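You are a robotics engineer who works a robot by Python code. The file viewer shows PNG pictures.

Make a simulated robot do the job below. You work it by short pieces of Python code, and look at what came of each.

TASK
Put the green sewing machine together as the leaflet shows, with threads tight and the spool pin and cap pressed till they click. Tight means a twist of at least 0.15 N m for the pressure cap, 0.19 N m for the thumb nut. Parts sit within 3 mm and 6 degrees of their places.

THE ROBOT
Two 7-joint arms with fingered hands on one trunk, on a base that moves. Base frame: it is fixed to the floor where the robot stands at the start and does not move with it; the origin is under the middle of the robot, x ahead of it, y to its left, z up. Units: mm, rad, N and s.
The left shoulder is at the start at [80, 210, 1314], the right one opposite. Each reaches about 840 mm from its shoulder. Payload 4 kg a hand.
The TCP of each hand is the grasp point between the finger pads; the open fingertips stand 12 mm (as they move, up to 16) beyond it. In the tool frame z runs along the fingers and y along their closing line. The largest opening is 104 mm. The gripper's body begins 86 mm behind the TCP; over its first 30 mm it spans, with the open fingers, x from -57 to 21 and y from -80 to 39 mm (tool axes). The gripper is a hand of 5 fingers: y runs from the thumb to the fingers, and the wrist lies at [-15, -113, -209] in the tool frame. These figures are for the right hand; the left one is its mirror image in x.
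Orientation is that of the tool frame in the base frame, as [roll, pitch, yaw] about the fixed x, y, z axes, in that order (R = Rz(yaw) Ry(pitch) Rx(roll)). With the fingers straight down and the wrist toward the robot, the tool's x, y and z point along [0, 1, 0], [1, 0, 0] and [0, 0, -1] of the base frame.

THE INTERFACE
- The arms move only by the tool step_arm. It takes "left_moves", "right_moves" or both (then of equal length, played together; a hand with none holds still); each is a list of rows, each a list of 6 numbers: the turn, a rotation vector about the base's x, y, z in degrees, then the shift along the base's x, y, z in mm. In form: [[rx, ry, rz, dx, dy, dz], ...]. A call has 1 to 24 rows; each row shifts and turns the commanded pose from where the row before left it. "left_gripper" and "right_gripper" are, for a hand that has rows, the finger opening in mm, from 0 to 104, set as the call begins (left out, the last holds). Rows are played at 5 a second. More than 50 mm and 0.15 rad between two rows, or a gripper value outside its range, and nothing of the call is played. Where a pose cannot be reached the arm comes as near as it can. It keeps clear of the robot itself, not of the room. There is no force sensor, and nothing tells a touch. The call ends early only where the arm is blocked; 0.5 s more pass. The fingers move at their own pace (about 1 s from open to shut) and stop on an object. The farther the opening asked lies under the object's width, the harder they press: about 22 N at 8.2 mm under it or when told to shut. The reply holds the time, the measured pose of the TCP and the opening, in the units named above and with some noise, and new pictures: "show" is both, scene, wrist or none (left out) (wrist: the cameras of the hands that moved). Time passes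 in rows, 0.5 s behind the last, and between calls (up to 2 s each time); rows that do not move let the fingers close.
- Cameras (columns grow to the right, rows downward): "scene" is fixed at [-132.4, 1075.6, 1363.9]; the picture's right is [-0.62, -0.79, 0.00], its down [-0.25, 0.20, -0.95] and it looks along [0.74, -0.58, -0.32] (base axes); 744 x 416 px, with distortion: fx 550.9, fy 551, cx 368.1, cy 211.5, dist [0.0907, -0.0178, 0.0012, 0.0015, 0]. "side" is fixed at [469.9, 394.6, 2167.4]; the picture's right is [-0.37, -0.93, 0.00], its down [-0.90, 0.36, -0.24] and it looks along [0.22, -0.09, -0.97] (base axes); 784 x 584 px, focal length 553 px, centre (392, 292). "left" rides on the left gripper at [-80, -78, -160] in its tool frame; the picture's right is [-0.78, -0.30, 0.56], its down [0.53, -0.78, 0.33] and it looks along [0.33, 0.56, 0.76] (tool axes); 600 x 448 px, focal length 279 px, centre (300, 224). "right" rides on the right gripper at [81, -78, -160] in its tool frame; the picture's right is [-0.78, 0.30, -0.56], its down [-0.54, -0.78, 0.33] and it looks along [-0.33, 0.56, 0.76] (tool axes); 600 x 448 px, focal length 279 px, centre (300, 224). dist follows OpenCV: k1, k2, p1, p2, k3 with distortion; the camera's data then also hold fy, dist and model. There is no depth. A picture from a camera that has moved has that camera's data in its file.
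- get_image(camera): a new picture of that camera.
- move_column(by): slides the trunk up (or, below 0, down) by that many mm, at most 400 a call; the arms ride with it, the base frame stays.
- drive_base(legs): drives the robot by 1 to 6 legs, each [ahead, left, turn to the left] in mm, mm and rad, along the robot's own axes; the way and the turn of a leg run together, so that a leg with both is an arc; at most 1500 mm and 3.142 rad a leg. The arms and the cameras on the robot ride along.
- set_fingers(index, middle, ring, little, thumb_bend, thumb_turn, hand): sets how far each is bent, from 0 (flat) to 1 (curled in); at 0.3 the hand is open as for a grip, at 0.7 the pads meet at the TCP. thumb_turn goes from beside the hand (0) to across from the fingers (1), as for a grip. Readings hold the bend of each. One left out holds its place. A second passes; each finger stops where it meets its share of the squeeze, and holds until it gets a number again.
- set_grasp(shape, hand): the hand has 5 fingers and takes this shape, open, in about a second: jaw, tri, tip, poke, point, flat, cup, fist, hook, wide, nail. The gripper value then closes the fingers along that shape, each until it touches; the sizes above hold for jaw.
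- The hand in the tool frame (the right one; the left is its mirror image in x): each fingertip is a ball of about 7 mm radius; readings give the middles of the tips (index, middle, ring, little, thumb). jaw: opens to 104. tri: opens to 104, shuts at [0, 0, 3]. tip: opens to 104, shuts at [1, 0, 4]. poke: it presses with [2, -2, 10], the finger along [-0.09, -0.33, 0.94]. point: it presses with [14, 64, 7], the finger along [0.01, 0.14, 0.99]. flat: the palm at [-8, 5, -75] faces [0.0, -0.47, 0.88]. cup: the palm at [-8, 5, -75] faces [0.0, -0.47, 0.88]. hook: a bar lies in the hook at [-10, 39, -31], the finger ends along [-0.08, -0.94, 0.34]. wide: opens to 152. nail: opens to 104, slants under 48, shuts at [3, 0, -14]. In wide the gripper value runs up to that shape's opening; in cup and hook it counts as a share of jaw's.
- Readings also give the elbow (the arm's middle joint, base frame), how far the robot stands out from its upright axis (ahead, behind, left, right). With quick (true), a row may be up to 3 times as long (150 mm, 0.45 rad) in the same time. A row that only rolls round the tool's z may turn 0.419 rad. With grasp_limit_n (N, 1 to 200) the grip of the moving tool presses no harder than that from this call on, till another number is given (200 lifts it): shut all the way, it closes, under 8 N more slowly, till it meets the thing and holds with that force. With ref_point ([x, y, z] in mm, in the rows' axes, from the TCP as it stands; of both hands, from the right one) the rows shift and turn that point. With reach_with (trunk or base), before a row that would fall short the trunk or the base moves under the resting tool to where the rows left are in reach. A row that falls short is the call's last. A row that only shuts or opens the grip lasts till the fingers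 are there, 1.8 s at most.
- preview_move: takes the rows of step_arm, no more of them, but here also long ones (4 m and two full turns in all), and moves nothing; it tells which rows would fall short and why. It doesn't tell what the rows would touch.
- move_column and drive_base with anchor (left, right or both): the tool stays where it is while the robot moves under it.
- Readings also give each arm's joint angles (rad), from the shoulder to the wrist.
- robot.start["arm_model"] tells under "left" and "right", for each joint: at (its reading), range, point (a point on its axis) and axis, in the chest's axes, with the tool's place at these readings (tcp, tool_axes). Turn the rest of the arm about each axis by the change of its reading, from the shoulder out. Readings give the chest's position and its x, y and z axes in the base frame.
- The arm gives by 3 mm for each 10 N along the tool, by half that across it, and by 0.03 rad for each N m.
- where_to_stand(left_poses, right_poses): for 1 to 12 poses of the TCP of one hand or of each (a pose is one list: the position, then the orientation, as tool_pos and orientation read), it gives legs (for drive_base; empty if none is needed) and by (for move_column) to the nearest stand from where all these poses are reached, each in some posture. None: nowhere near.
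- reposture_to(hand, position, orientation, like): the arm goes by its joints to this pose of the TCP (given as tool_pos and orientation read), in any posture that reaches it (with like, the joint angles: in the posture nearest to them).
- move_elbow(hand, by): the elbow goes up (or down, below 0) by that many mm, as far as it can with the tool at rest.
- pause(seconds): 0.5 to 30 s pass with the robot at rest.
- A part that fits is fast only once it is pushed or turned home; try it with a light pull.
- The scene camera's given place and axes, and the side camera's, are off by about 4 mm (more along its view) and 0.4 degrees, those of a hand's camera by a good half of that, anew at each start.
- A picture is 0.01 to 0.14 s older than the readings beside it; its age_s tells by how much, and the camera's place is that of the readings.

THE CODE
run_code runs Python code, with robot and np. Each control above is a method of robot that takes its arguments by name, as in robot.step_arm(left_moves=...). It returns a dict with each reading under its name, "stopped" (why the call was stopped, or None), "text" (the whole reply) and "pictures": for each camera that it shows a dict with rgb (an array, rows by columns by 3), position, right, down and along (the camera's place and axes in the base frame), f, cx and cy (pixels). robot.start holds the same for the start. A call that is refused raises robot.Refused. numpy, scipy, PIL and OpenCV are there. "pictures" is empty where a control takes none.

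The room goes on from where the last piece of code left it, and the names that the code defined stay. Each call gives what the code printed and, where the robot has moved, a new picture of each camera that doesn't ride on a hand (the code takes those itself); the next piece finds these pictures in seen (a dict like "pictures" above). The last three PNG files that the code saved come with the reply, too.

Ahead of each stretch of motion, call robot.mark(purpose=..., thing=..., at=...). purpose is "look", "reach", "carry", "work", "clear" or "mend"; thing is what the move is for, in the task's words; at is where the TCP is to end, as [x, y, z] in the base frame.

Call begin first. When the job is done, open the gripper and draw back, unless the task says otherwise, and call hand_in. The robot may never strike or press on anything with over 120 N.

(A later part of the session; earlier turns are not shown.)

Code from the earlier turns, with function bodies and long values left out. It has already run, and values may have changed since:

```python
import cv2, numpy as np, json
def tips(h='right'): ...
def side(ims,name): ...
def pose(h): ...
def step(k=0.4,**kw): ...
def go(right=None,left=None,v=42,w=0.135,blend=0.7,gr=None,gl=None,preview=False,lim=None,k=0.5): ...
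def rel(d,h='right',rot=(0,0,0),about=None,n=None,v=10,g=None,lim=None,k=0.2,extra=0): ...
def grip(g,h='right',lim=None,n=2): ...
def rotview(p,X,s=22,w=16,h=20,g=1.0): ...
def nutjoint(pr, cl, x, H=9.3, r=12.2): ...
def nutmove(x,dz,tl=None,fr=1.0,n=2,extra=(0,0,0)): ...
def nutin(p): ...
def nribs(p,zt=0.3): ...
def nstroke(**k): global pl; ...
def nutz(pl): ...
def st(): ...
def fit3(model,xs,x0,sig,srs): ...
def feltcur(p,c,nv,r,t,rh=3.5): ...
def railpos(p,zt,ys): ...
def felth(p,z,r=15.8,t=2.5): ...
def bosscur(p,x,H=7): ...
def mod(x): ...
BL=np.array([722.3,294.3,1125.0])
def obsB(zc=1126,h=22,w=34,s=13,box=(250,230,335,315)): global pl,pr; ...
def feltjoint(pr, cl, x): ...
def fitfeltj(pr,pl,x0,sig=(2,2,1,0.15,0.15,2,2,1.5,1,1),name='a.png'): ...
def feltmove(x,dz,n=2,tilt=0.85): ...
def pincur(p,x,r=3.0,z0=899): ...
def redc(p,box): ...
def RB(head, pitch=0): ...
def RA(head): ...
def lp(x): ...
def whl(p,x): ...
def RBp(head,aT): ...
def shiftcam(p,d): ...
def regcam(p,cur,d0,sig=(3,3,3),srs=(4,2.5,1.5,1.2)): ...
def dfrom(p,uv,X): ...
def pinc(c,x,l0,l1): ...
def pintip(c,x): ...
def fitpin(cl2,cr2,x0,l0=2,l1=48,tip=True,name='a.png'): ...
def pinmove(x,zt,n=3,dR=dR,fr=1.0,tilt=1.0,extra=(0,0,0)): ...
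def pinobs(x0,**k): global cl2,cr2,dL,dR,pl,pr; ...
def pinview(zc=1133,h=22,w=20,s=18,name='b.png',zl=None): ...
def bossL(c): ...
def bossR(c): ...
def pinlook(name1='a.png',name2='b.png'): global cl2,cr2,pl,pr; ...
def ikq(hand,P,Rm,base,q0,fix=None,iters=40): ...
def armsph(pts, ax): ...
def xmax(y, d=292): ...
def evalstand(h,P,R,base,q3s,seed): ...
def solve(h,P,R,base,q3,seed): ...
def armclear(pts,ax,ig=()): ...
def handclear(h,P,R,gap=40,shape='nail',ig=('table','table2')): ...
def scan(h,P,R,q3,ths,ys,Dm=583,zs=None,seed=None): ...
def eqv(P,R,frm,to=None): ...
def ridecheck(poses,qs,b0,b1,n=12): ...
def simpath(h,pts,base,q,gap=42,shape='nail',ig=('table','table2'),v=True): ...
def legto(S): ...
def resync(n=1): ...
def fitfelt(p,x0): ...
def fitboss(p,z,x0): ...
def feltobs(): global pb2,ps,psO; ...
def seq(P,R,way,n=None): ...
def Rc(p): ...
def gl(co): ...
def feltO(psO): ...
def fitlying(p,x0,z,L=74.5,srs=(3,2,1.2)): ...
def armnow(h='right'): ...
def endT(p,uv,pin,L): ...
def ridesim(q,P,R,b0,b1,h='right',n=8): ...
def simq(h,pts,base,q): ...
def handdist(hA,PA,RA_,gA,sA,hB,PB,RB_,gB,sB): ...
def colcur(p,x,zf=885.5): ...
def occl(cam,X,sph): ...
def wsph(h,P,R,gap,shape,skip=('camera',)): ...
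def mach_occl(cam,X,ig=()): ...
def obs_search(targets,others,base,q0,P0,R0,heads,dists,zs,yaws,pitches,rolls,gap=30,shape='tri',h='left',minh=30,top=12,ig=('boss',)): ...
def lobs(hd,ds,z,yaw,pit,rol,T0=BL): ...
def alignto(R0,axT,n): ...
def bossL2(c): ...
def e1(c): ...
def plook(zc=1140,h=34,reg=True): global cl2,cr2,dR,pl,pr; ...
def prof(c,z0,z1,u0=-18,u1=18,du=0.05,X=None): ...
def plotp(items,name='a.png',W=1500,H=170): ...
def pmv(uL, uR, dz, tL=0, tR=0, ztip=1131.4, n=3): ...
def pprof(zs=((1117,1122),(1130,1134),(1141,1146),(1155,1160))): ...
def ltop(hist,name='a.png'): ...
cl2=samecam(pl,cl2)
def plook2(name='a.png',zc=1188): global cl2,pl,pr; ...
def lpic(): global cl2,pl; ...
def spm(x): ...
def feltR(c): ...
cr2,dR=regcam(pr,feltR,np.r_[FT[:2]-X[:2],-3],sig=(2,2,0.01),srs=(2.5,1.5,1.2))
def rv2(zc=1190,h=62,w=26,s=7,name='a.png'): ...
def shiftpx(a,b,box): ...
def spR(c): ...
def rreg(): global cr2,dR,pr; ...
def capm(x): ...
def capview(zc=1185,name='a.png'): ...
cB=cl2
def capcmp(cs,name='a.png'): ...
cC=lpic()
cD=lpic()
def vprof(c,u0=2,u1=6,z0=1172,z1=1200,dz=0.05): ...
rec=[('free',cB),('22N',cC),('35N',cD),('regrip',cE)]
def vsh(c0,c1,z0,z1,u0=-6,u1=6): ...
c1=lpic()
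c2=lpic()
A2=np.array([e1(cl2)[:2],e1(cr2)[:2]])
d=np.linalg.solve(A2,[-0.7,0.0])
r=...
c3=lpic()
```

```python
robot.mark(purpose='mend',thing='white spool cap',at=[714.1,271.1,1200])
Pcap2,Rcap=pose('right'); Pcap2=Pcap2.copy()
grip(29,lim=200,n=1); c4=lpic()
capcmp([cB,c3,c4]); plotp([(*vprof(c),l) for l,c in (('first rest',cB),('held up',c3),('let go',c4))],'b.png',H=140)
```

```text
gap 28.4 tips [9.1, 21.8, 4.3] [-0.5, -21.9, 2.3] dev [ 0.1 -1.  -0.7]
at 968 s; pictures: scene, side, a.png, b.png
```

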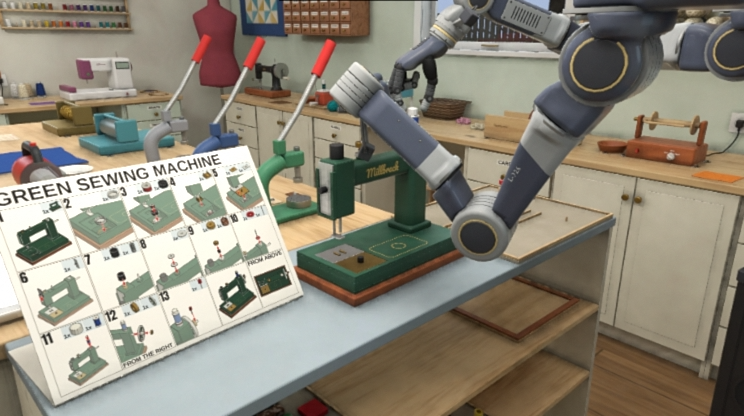

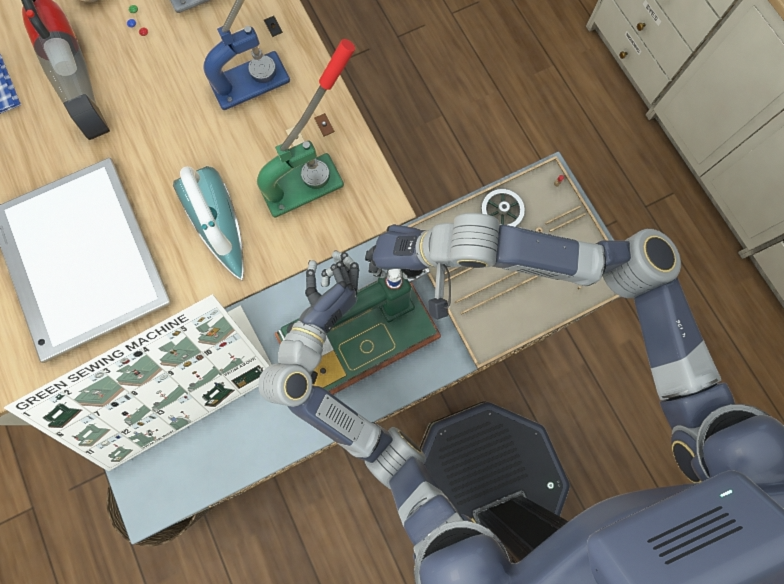

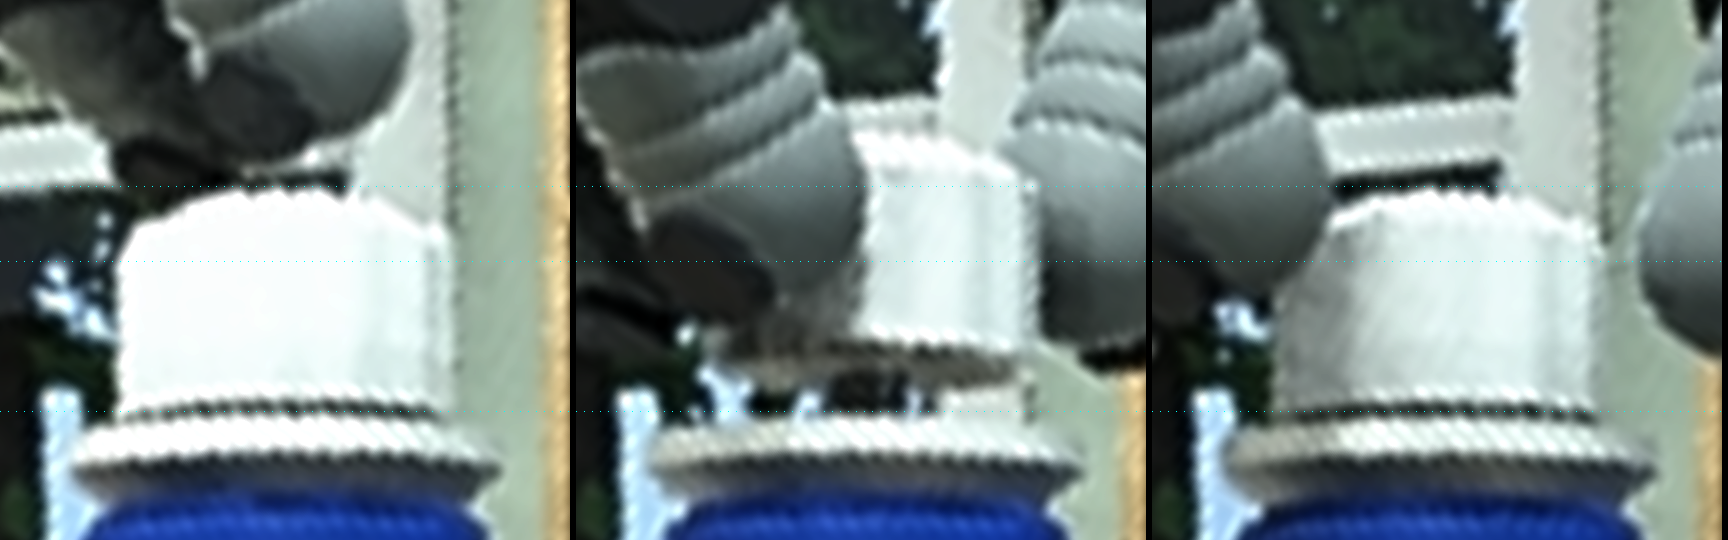

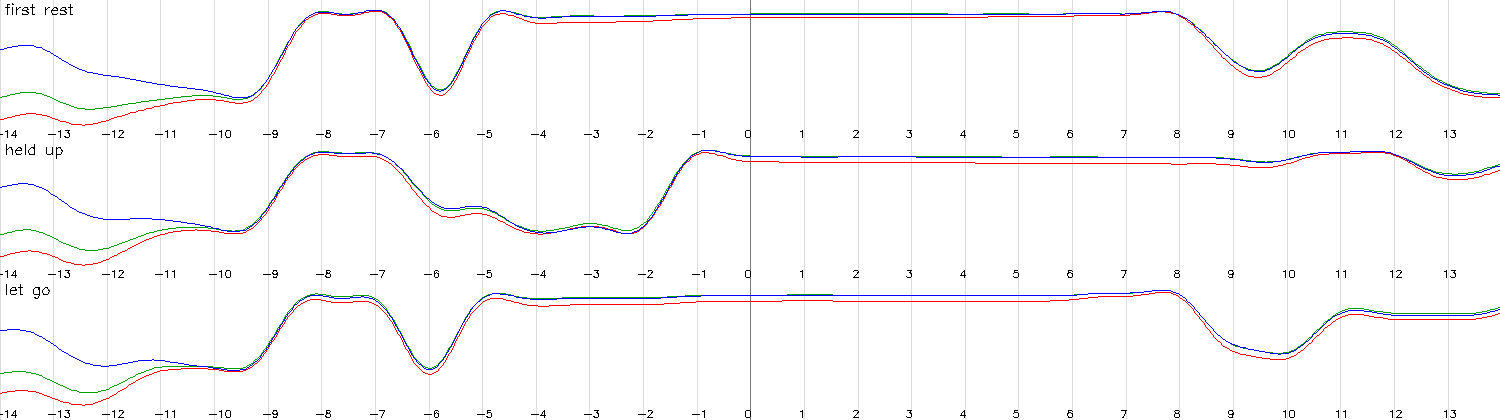

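```python
Pp=np.array([714.1-2.0,271.1-0.9,1212.5])
go(right=[(np.r_[Pcap2[:2],1213.5],Rcap),(Pp,Rcap)],v=10,blend=0.4,k=0)
c5=lpic(); rreg(); capview(zc=1190)
```

```text
right n 5 at [ 712.3  269.5 1212.4] err [ 0.2 -0.7 -0.1] [-0.23 -0.09 -0.08] gap 28.4 q [ 0.1   1.57 -1.16  1.25  1.33 -1.32  0.16] elb [ 554.  -94. 1307.]
[ 4.25 -1.56 -4.06] (25, 0.23)
at 970 s; pictures: scene, side, a.png
```

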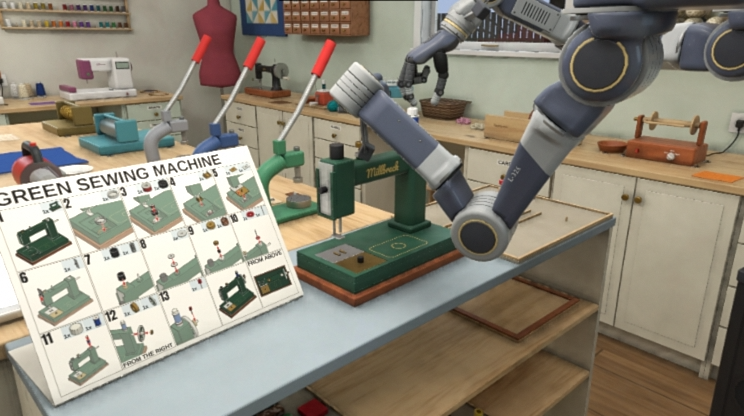

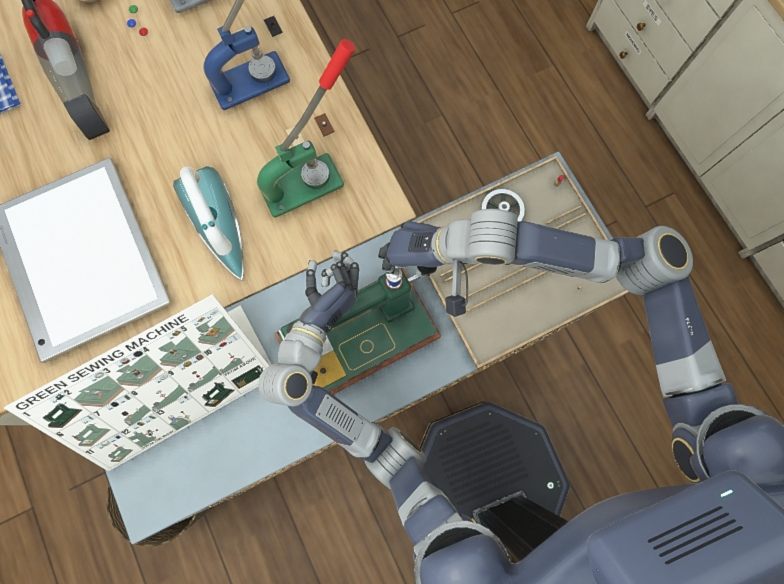

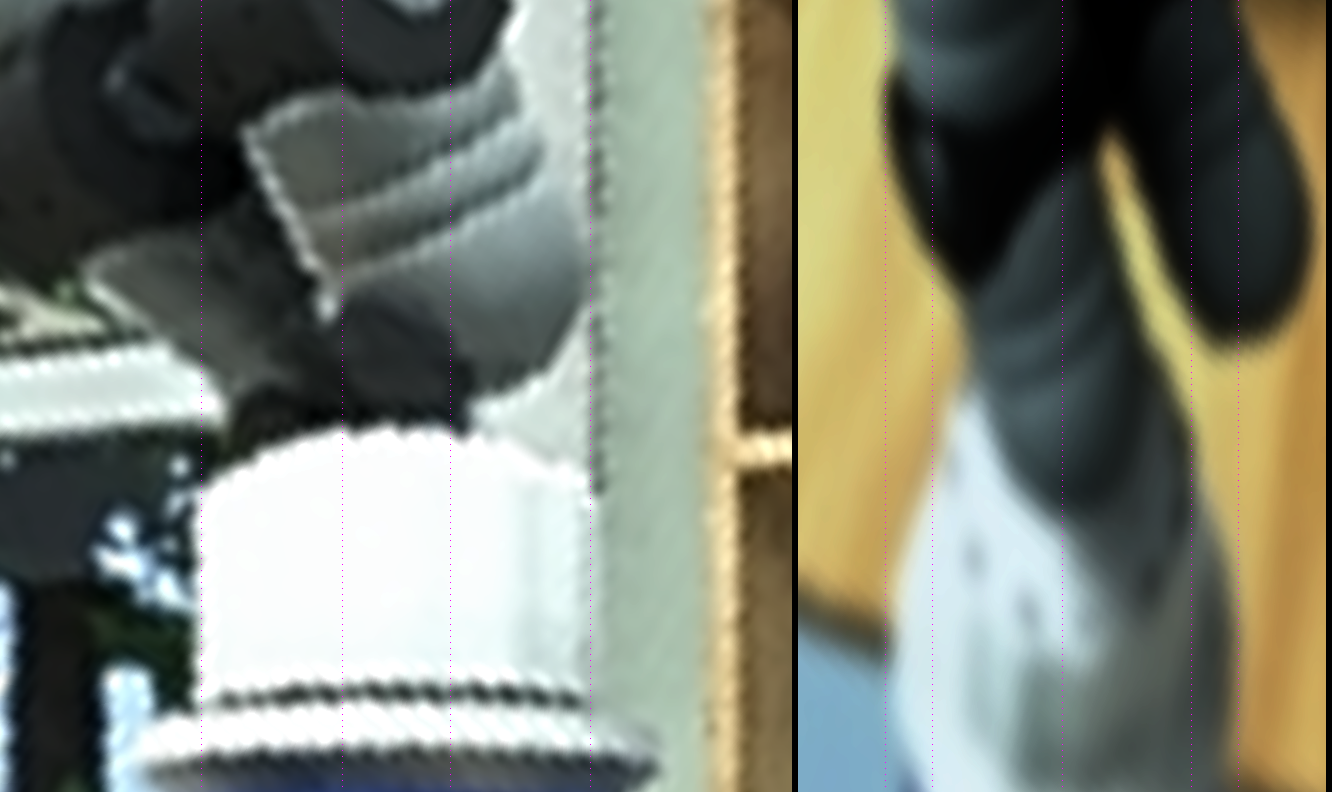

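```python
robot.mark(purpose='work',thing='white spool cap (press)',at=[711,269.5,1196])
eL=e1(cl2); rec=[('free',c5)]
for dz,n in ((-10.5,4),(-4,2),(-3.5,2)):
    rel(np.r_[(eL*0.11*min(-dz,7))[:2],dz],n=n,k=0); c=lpic(); b_=vsh(cB,c,1108,1120); g_=vsh(cB,c,1178.5,1183,2,6); t_=vsh(cB,c,1180.6,1184,2,6)
    rec.append(('dev %.1f'%step.dev[2],c)); print('boss',b_,'gap',g_,t_,tips('right')[0])
    if step.dev[2]<2 or g_-b_<-0.5: break
plotp([(*vprof(c),l) for l,c in rec],'b.png',H=130); capcmp([c for l,c in rec[-3:]])
```

```text
est [ 711.4  269.8 1202. ] dev [1.2 0.5 7.5] [ 0.55 -0.53 -0.05] gap 28.6
boss -0.15 gap -0.4 -0.4 [ 9.2 20.6  2.8]
est [ 711.   269.6 1198. ] dev [ 1.7  1.2 10.8] [ 1.09 -0.76 -0.05] gap 28.6
boss -0.4 gap -0.65 -0.65 [ 7.  19.5  3.2]
est [ 710.7  269.5 1194.5] dev [ 0.1  1.7 14. ] [ 1.47 -1.04 -0.09] gap 28.8
boss -0.75 gap -1.0 -1.05 [ 7.9 21.1  2.5]
at 973 s; pictures: scene, side, b.png, a.png
```

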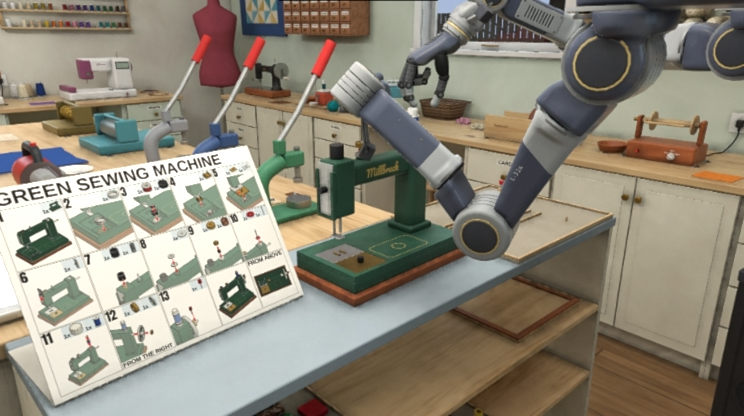

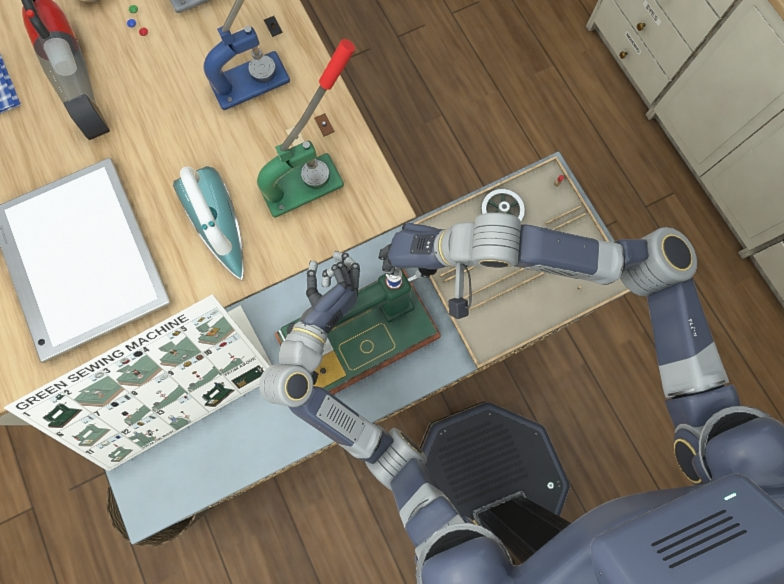

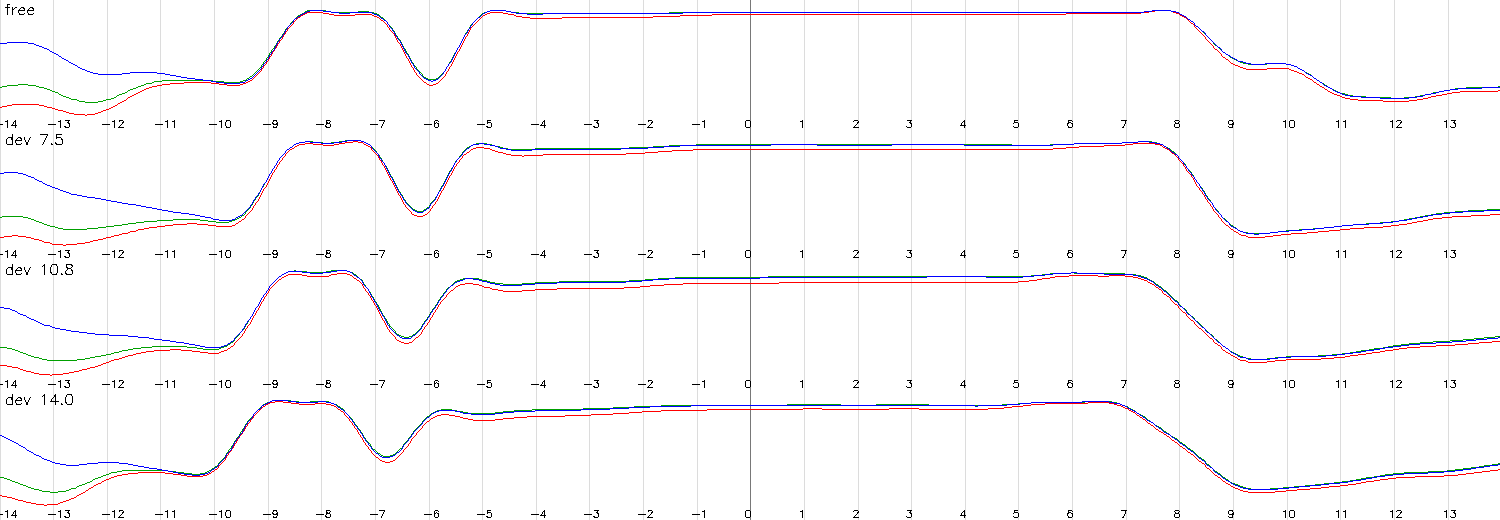

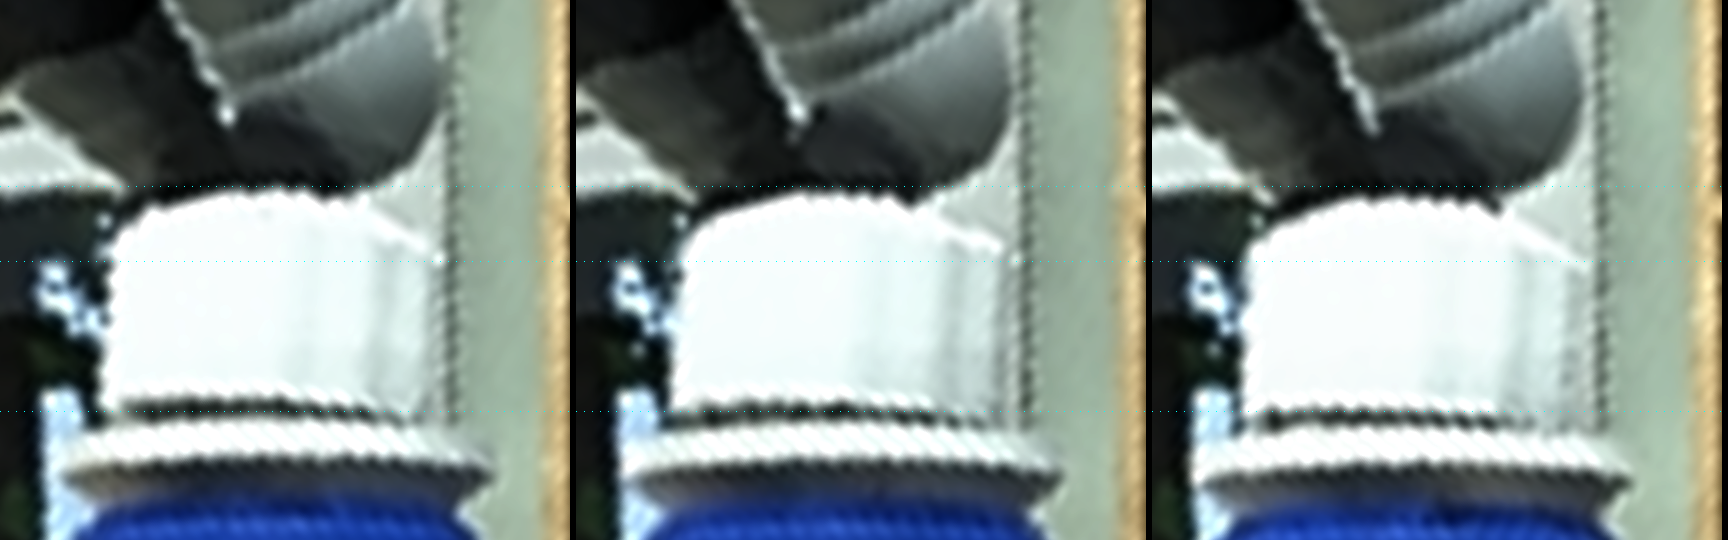

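```python
P_,R_=pose('right')
robot.mark(purpose='mend',thing='white spool cap',at=[718.6,292.3,1209])
Pg=np.array([718.6,292.3,1196.5])
go(right=[(np.r_[P_[:2],1214],R_),(np.r_[Pg[:2],1213.5],R_),(Pg,R_,8)],v=12,blend=0.3,k=0)
c6=lpic()
grip(10,lim=8,n=4); c7=lpic()
rel((0,0,2),n=2,k=0); c8=lpic(); capcmp([c6,c7,c8])
for c in (c6,c7,c8): print('boss',vsh(cB,c,1108,1120),'gap',vsh(cB,c,1178.5,1183,2,6))
```

```text
right n 7 at [ 719.1  291.7 1196.5] err [ 0.5 -0.6 -0. ] [-0.14 -0.04  0.01] gap 28.5 q [ 0.03  1.56 -1.18  1.18  1.3  -1.28  0.15] elb [ 557.  -71. 1303.]
gap 15.9 tips [9.3, 14.2, 4.9] [-0.2, -14.7, 2.8] dev [ 1.1 -0.5 -1.2]
est [ 718.6  292.3 1198.5] dev [0.9 0.2 0.2] [-0.22 -0.04 -0.06] gap 16.7
boss -0.3 gap -0.35
boss 0.1 gap 0.4
boss 0.05 gap 0.1
at 977 s; pictures: scene, side, a.png
```

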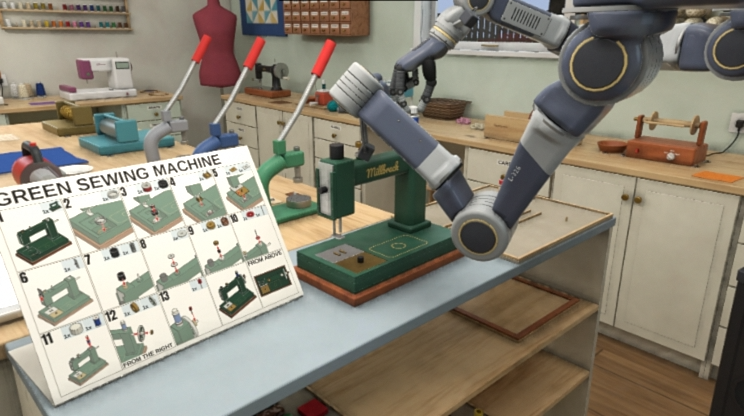

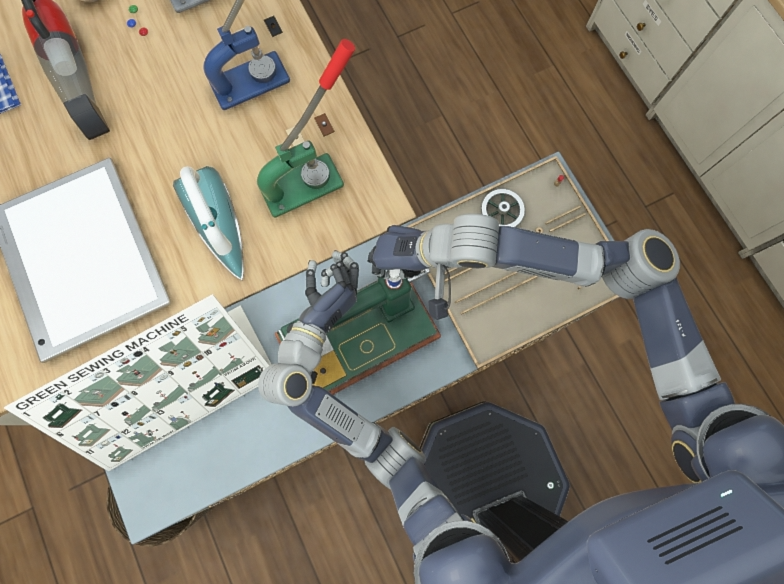

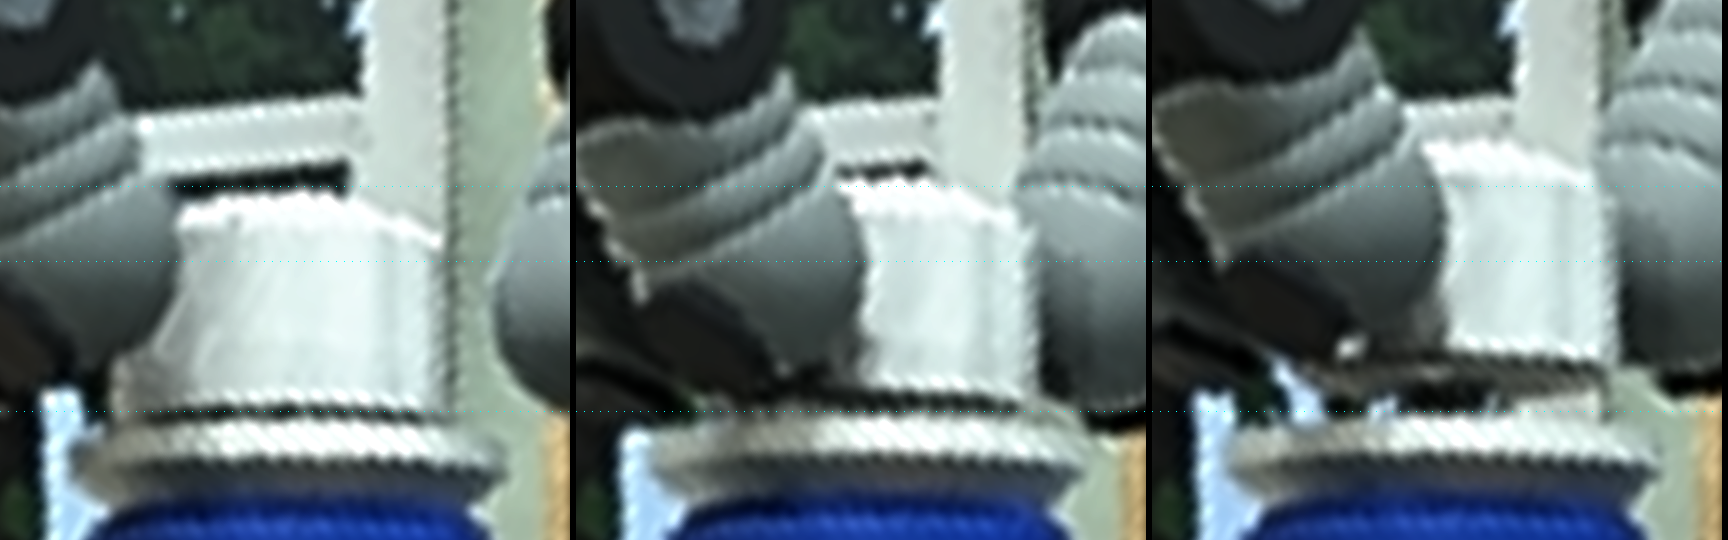

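```python
P_,R_=pose('right')
go(right=[(P_+[0,0,24],R_)],v=8,k=0)
go(right=[(P_+[0,0,8.5],R_)],v=8,k=0)
lpic(); rreg(); capview()
```

```text
right n 5 at [ 719.2  290.6 1222.4] err [ 0.6 -1.7 -0.1] [-0.2  -0.04 -0.05] gap 17.2 q [ 0.02  1.61 -1.17  1.15  1.34 -1.31  0.14] elb [ 557.  -66. 1317.]
right n 4 at [ 718.7  291.4 1206. ] err [ 0.1 -0.9 -1. ] [-0.26 -0.12 -0.07] gap 16.3 q [ 0.03  1.57 -1.18  1.17  1.32 -1.29  0.15] elb [ 556.  -69. 1312.]
[ 4.62 -1.39 -4.19] (27, 0.22)
at 980 s; pictures: scene, side, a.png
```

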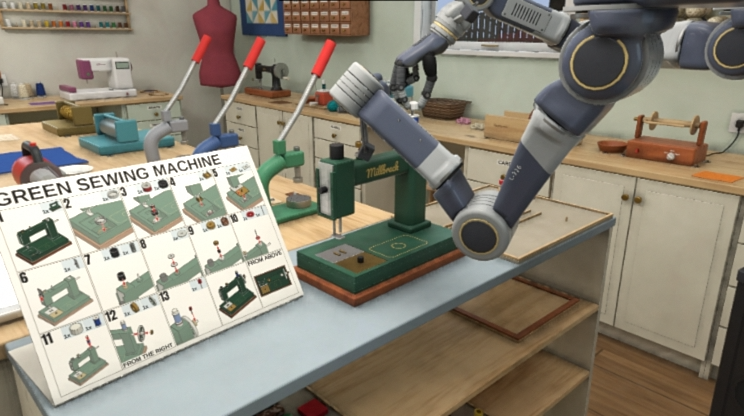

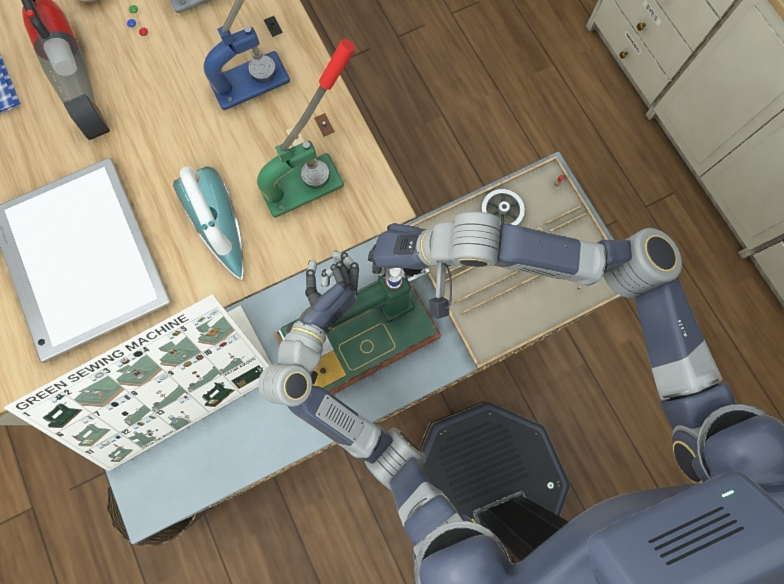

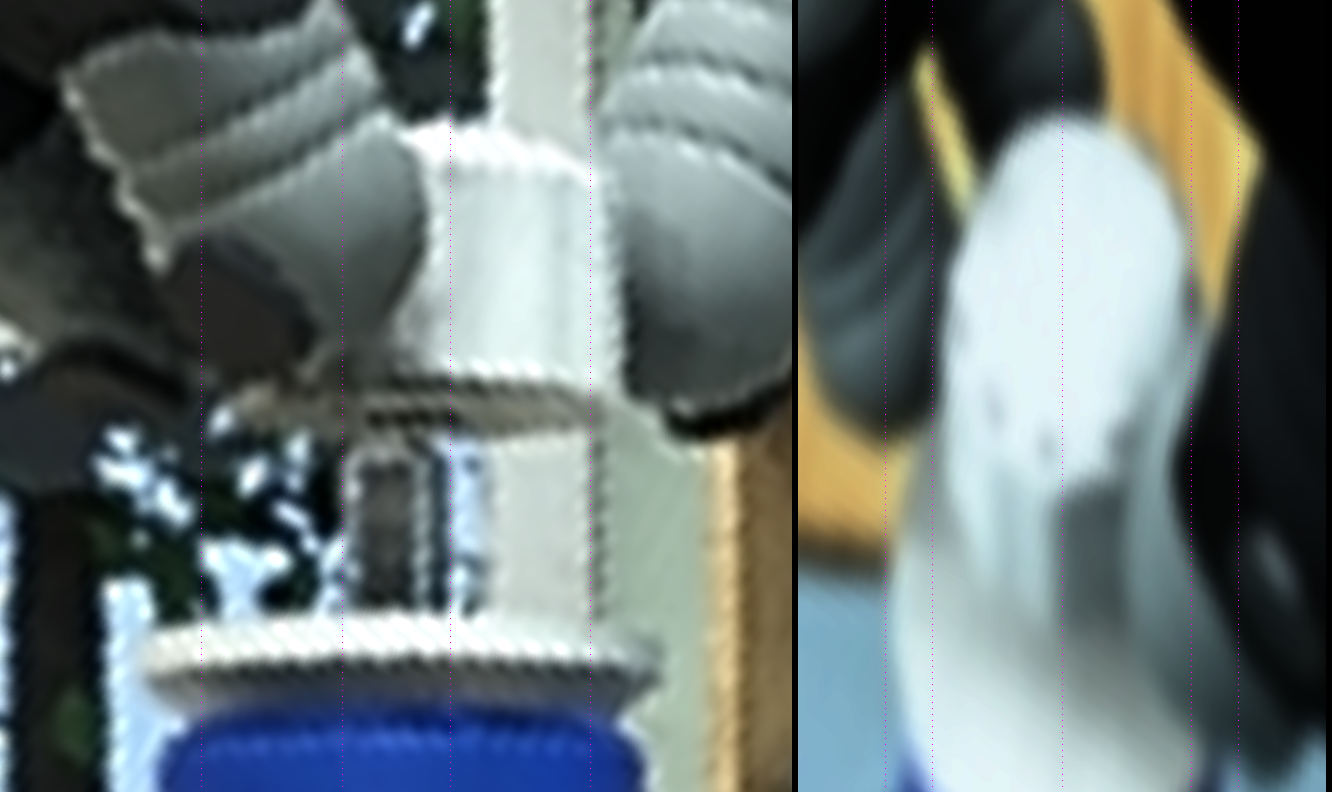

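```python
A2=np.array([e1(cl2)[:2],e1(cr2)[:2]]); d=np.linalg.solve(A2,[-0.9,-0.8])
r=step(k=0,right_moves=[[0,0,0,float(d[0]),float(d[1]),0],[0,0,0,0,0,-0.8],[0,0,0,0,0,-1.5],[0,0,0,0,0,-1.5],[0,0,0,0,0,-2]]); print(step.dev,r['right_finger_gap'])
lpic(); rreg(); capview()
```

```text
[ 0.203 -0.436 -0.973] 16.3
[ 4.65 -1.44 -4.14] (26, 0.31)
at 981 s; pictures: scene, side, a.png
```

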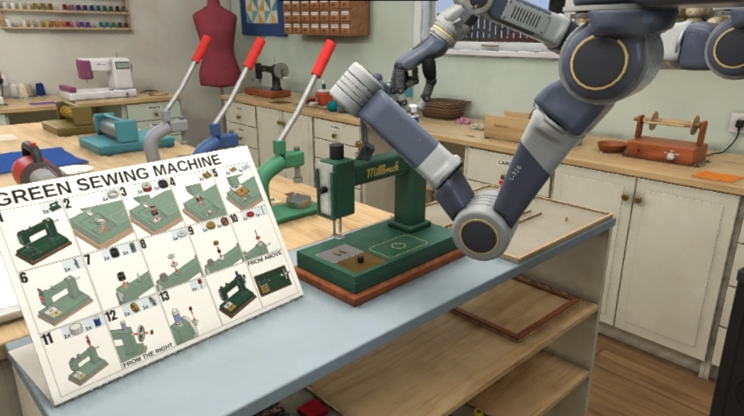

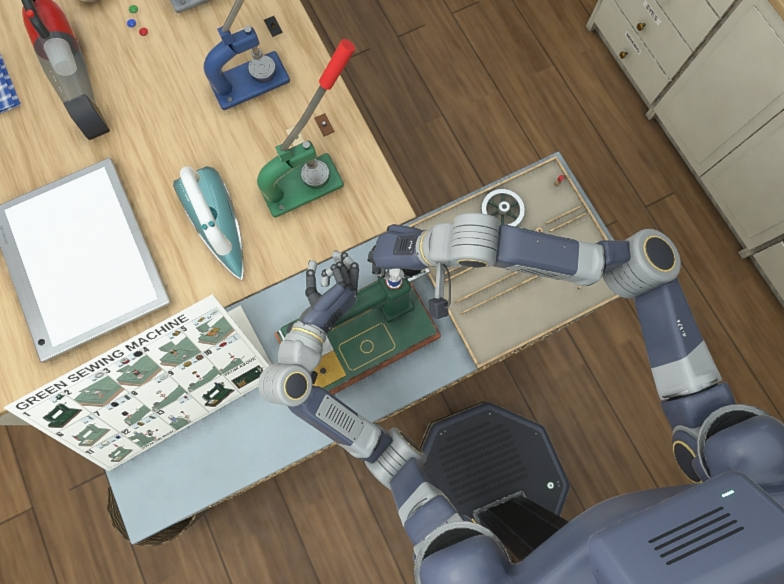

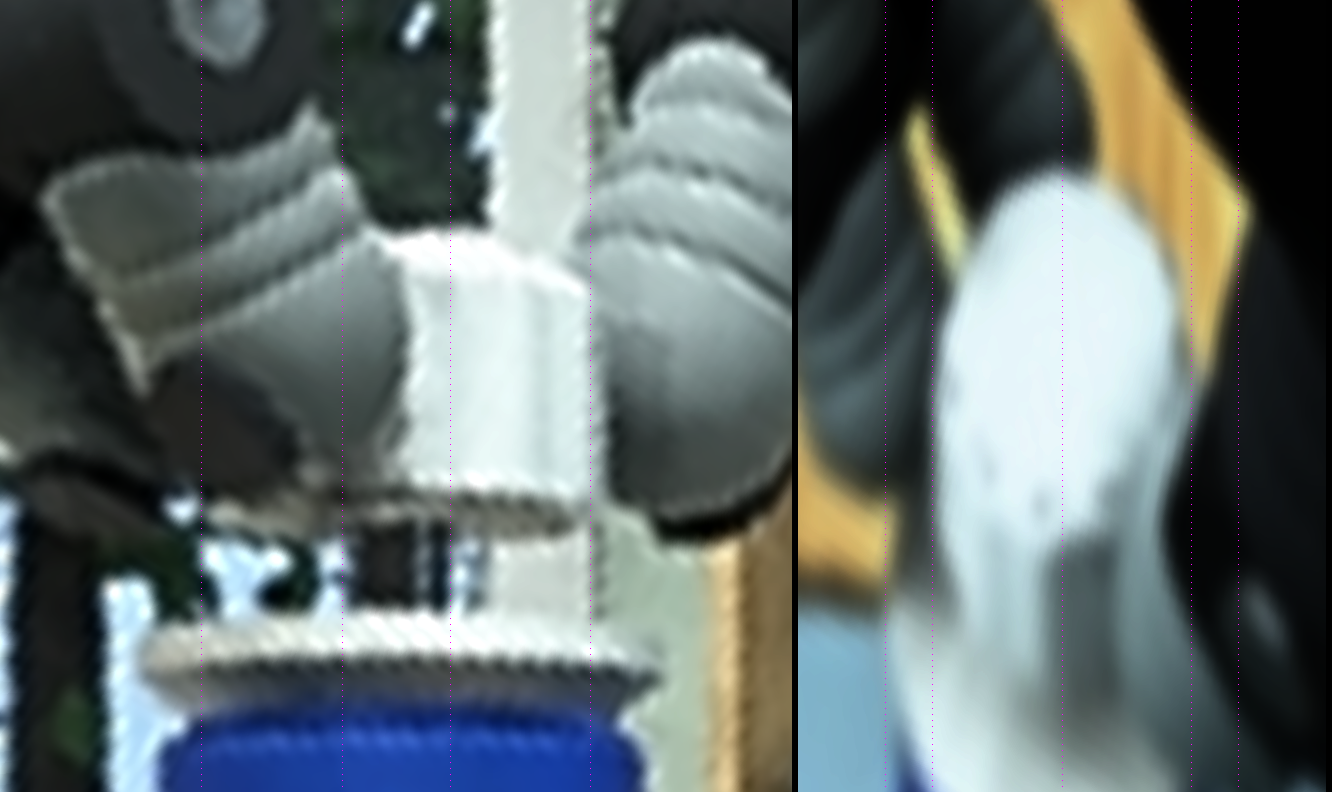

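```python
rel((0,0,-1.6),n=1,k=0)
Pcap2,Rcap=pose('right'); Pcap2=Pcap2.copy()
grip(29,lim=200,n=1); c9=lpic()
capcmp([cB,c4,c9]); plotp([(*vprof(c),l) for l,c in (('first rest',cB),('let go 1',c4),('let go 2',c9))],'b.png',H=140)
```

```text
est [ 719.1  293.2 1199.6] dev [ 1.3 -1.4 -0.2] [-0.24 -0.08 -0.07] gap 16.3
gap 29.9 tips [8.7, 21.7, 5.1] [-0.3, -22.2, 2.4] dev [ 0.5 -1.2 -1.6]
at 983 s; pictures: scene, side, a.png, b.png
```

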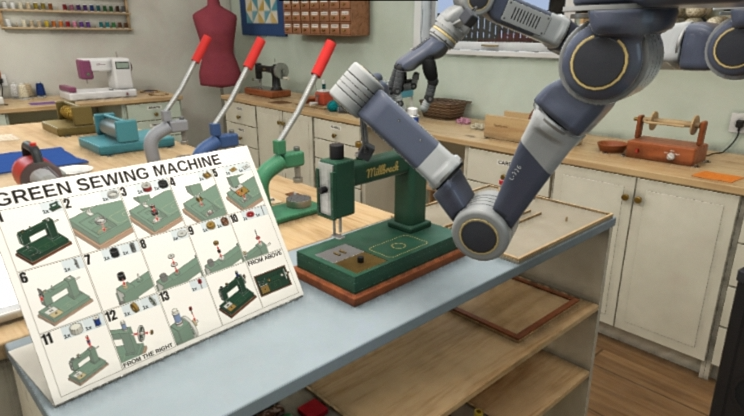

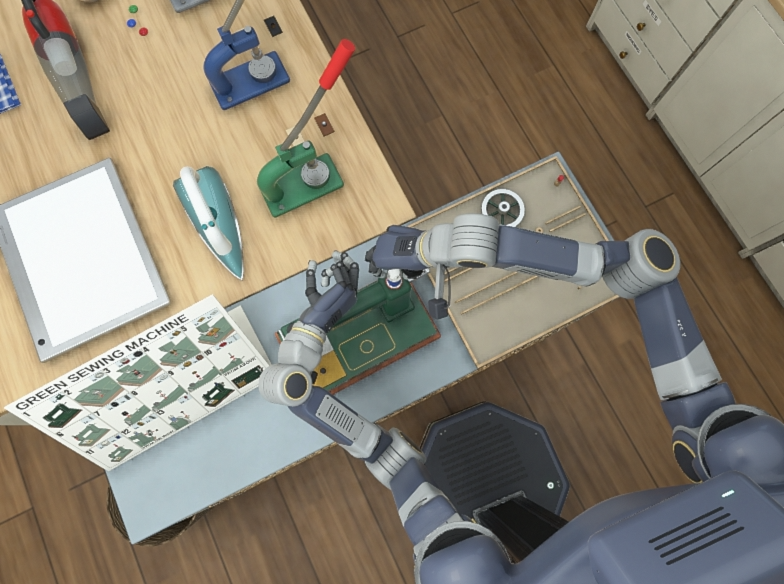

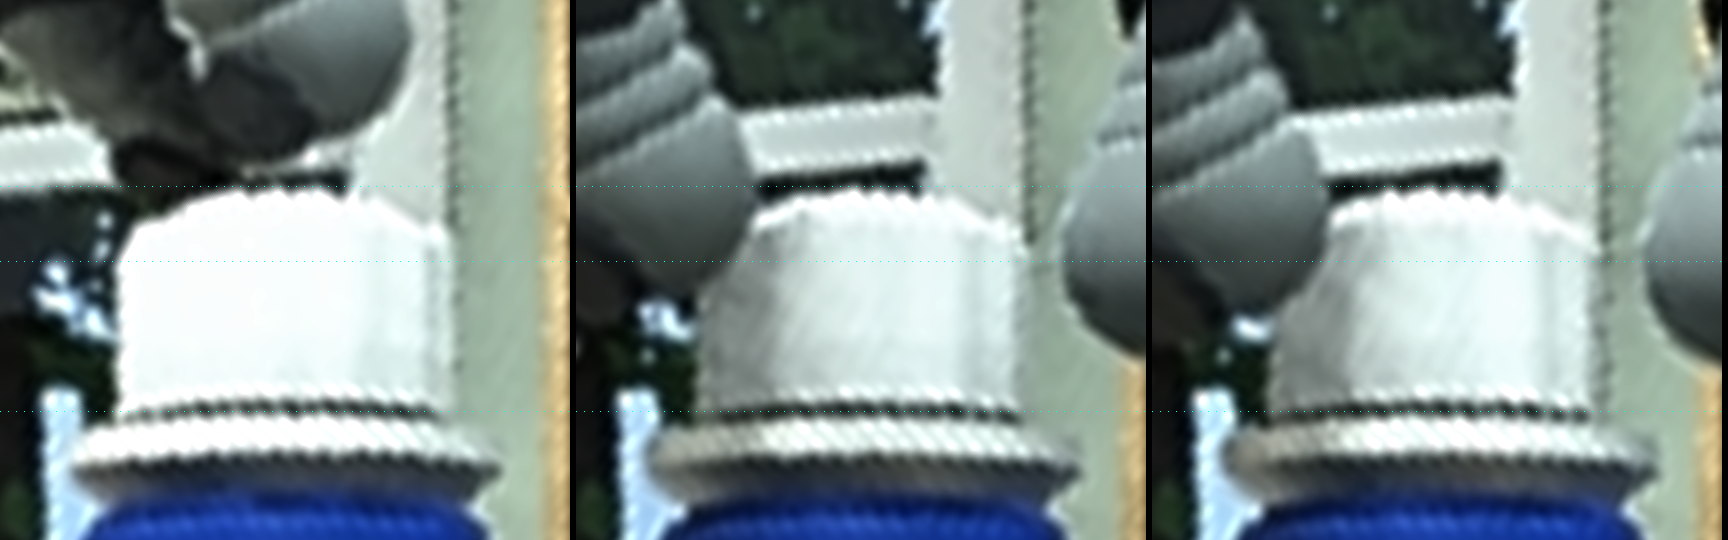

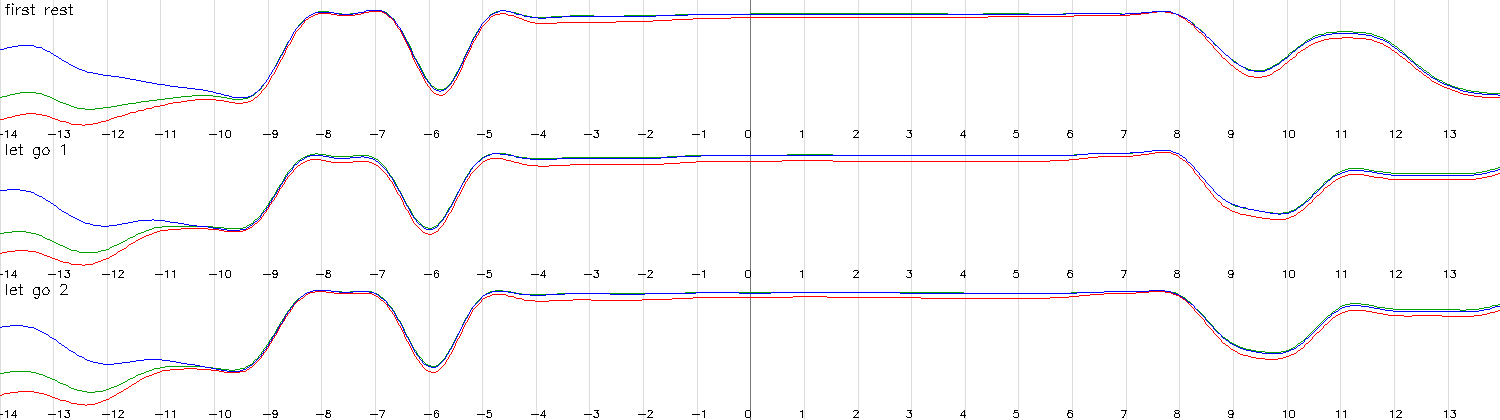

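```python
robot.mark(purpose='work',thing='white spool cap (press)',at=[713.6,270.8,1198.5])
Pp=np.array([713.6,270.9,1212.5])
go(right=[(np.r_[Pcap2[:2],1213.5],Rcap),(Pp,Rcap)],v=10,blend=0.4,k=0)
d0=lpic(); rec=[('free',d0)]
for dz,n in ((-6.5,3),(-3.5,2),(-4,2)):
    rel((0,0,dz),n=n,k=0); c=lpic(); b_=vsh(cB,c,1108,1120)
    rec.append(('dev %.1f'%step.dev[2],c)); print('boss',b_,'gap right',vsh(cB,c,1178.5,1183,4,8)-b_,'mid',vsh(cB,c,1178.5,1183,-2,2)-b_,'left',vsh(cB,c,1178.5,1183,-8,-4)-b_)
capcmp([c for l,c in rec[-3:]])
for l,c in (('cB',cB),('cC',cC),('cD',cD),('c5',c5),('c9',c9),('d0',d0)):
    b_=vsh(cB,c,1108,1120); print(l,[round(vsh(cB,c,1178.5,1183,u-2,u+2)-b_,2) for u in (-6,0,6)])
```

```text
right n 5 at [ 714.1  270.8 1213.1] err [ 0.5 -0.1  0.6] [-0.16 -0.03 -0.04] gap 30.0 q [ 0.09  1.59 -1.17  1.23  1.35 -1.31  0.15] elb [ 552.  -91. 1311.]
est [ 713.6  270.9 1206. ] dev [ 0.1 -0.1  5.2] [ 0.16 -0.26 -0.01] gap 30.1
boss -0.05 gap right -0.3 mid -0.15000000000000002 left -0.09999999999999999
est [ 713.6  270.9 1202.5] dev [0.  0.  6.3] [ 0.54 -0.39 -0.01] gap 31.1
boss -0.4 gap right -0.25 mid -0.15000000000000002 left -0.09999999999999998
est [ 713.6  270.9 1198.5] dev [0.  1.  9.9] [ 1.01 -0.72 -0.01] gap 30.2
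boss -0.6 gap right -0.20000000000000007 mid -0.09999999999999998 left -0.050000000000000044
cB [np.float64(0.0), np.float64(0.0), np.float64(0.0)]
cC [np.float64(0.0), np.float64(-0.05), np.float64(-0.1)]
cD [np.float64(-0.05), np.float64(-0.05), np.float64(-0.2)]
c5 [np.float64(-0.05), np.float64(0.0), np.float64(0.05)]
c9 [np.float64(-0.05), np.float64(-0.05), np.float64(-0.1)]
d0 [np.float64(-0.05), np.float64(-0.05), np.float64(-0.05)]
at 987 s; pictures: scene, side, a.png
```

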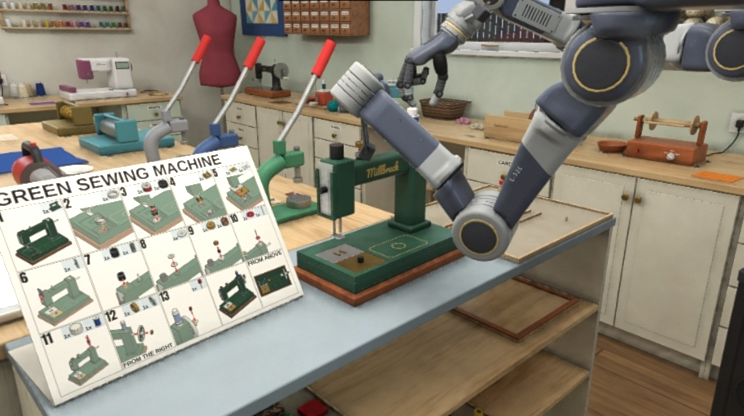

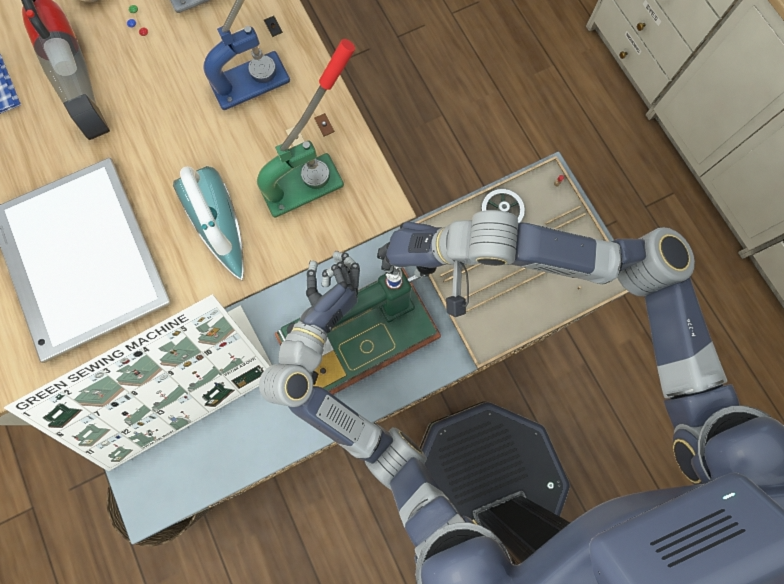

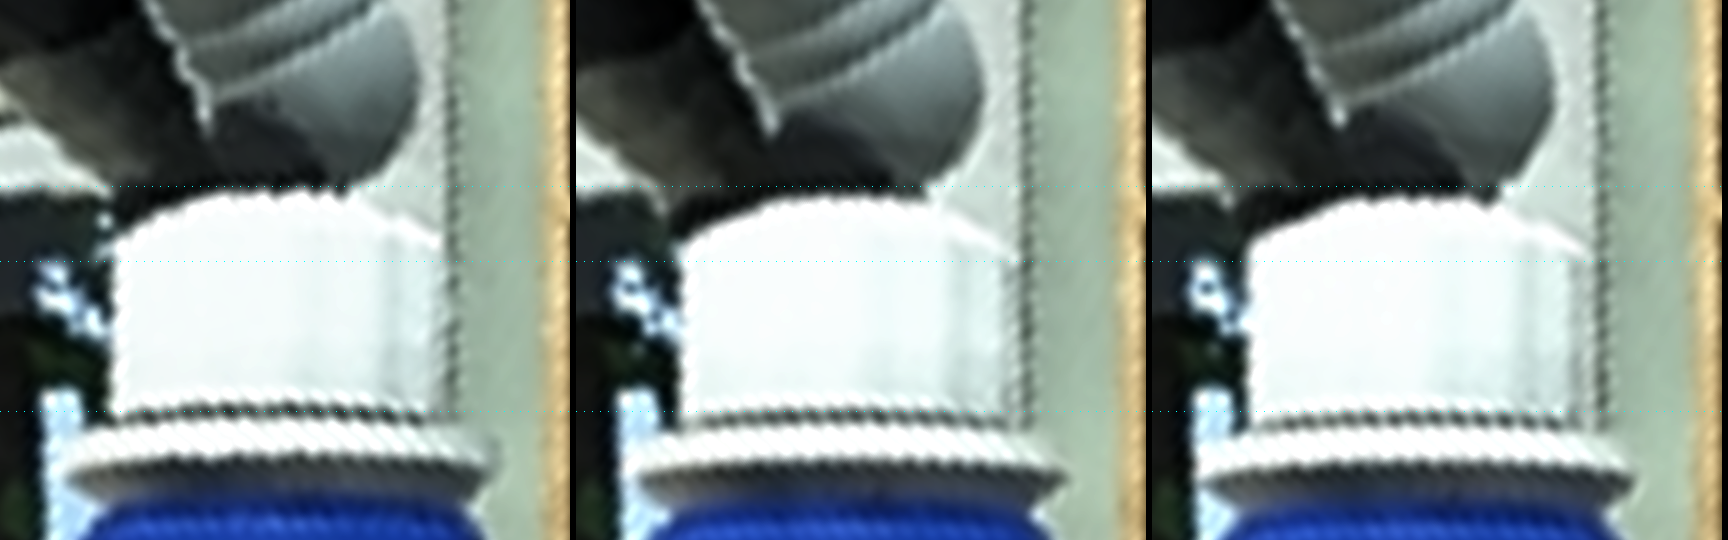

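```python
P_,R_=pose('right')
robot.mark(purpose='work',thing='white spool cap (light pull)',at=[718.9,292.8,1199])
Pg=np.array([718.9,292.8,1196.3])
go(right=[(np.r_[P_[:2],1214],R_),(np.r_[Pg[:2],1213.5],R_),(Pg,R_,8)],v=12,blend=0.3,k=0,gr=25)
d1=lpic()
grip(10,lim=1.5,n=8); d2=lpic(); print(tips('right')[[0,1,4]])
capcmp([d1,d2])
for c in (d1,d2):
    b_=vsh(cB,c,1108,1120); print(b_,[round(vsh(cB,c,1178.5,1183,u-2,u+2)-b_,2) for u in (3,7)])
```

```text
right n 6 at [ 718.8  290.6 1195.2] err [-0.1 -2.2 -1.1] [-0.16 -0.08 -0.13] gap 24.0 q [ 0.03  1.56 -1.18  1.18  1.3  -1.28  0.15] elb [ 556.  -70. 1301.]
gap 14.4 tips [8.9, 15.3, 3.6] [0.1, -16.8, 2.7] dev [ 0.1 -1.8 -0.6]
[[  8.9  15.3   3.6]
 [ -9.3  16.2   3.8]
 [  0.1 -16.8   2.7]]
-0.3 [np.float64(0.05), np.float64(0.05)]
0.0 [np.float64(-0.05), np.float64(0.0)]
at 991 s; pictures: scene, side, a.png
```

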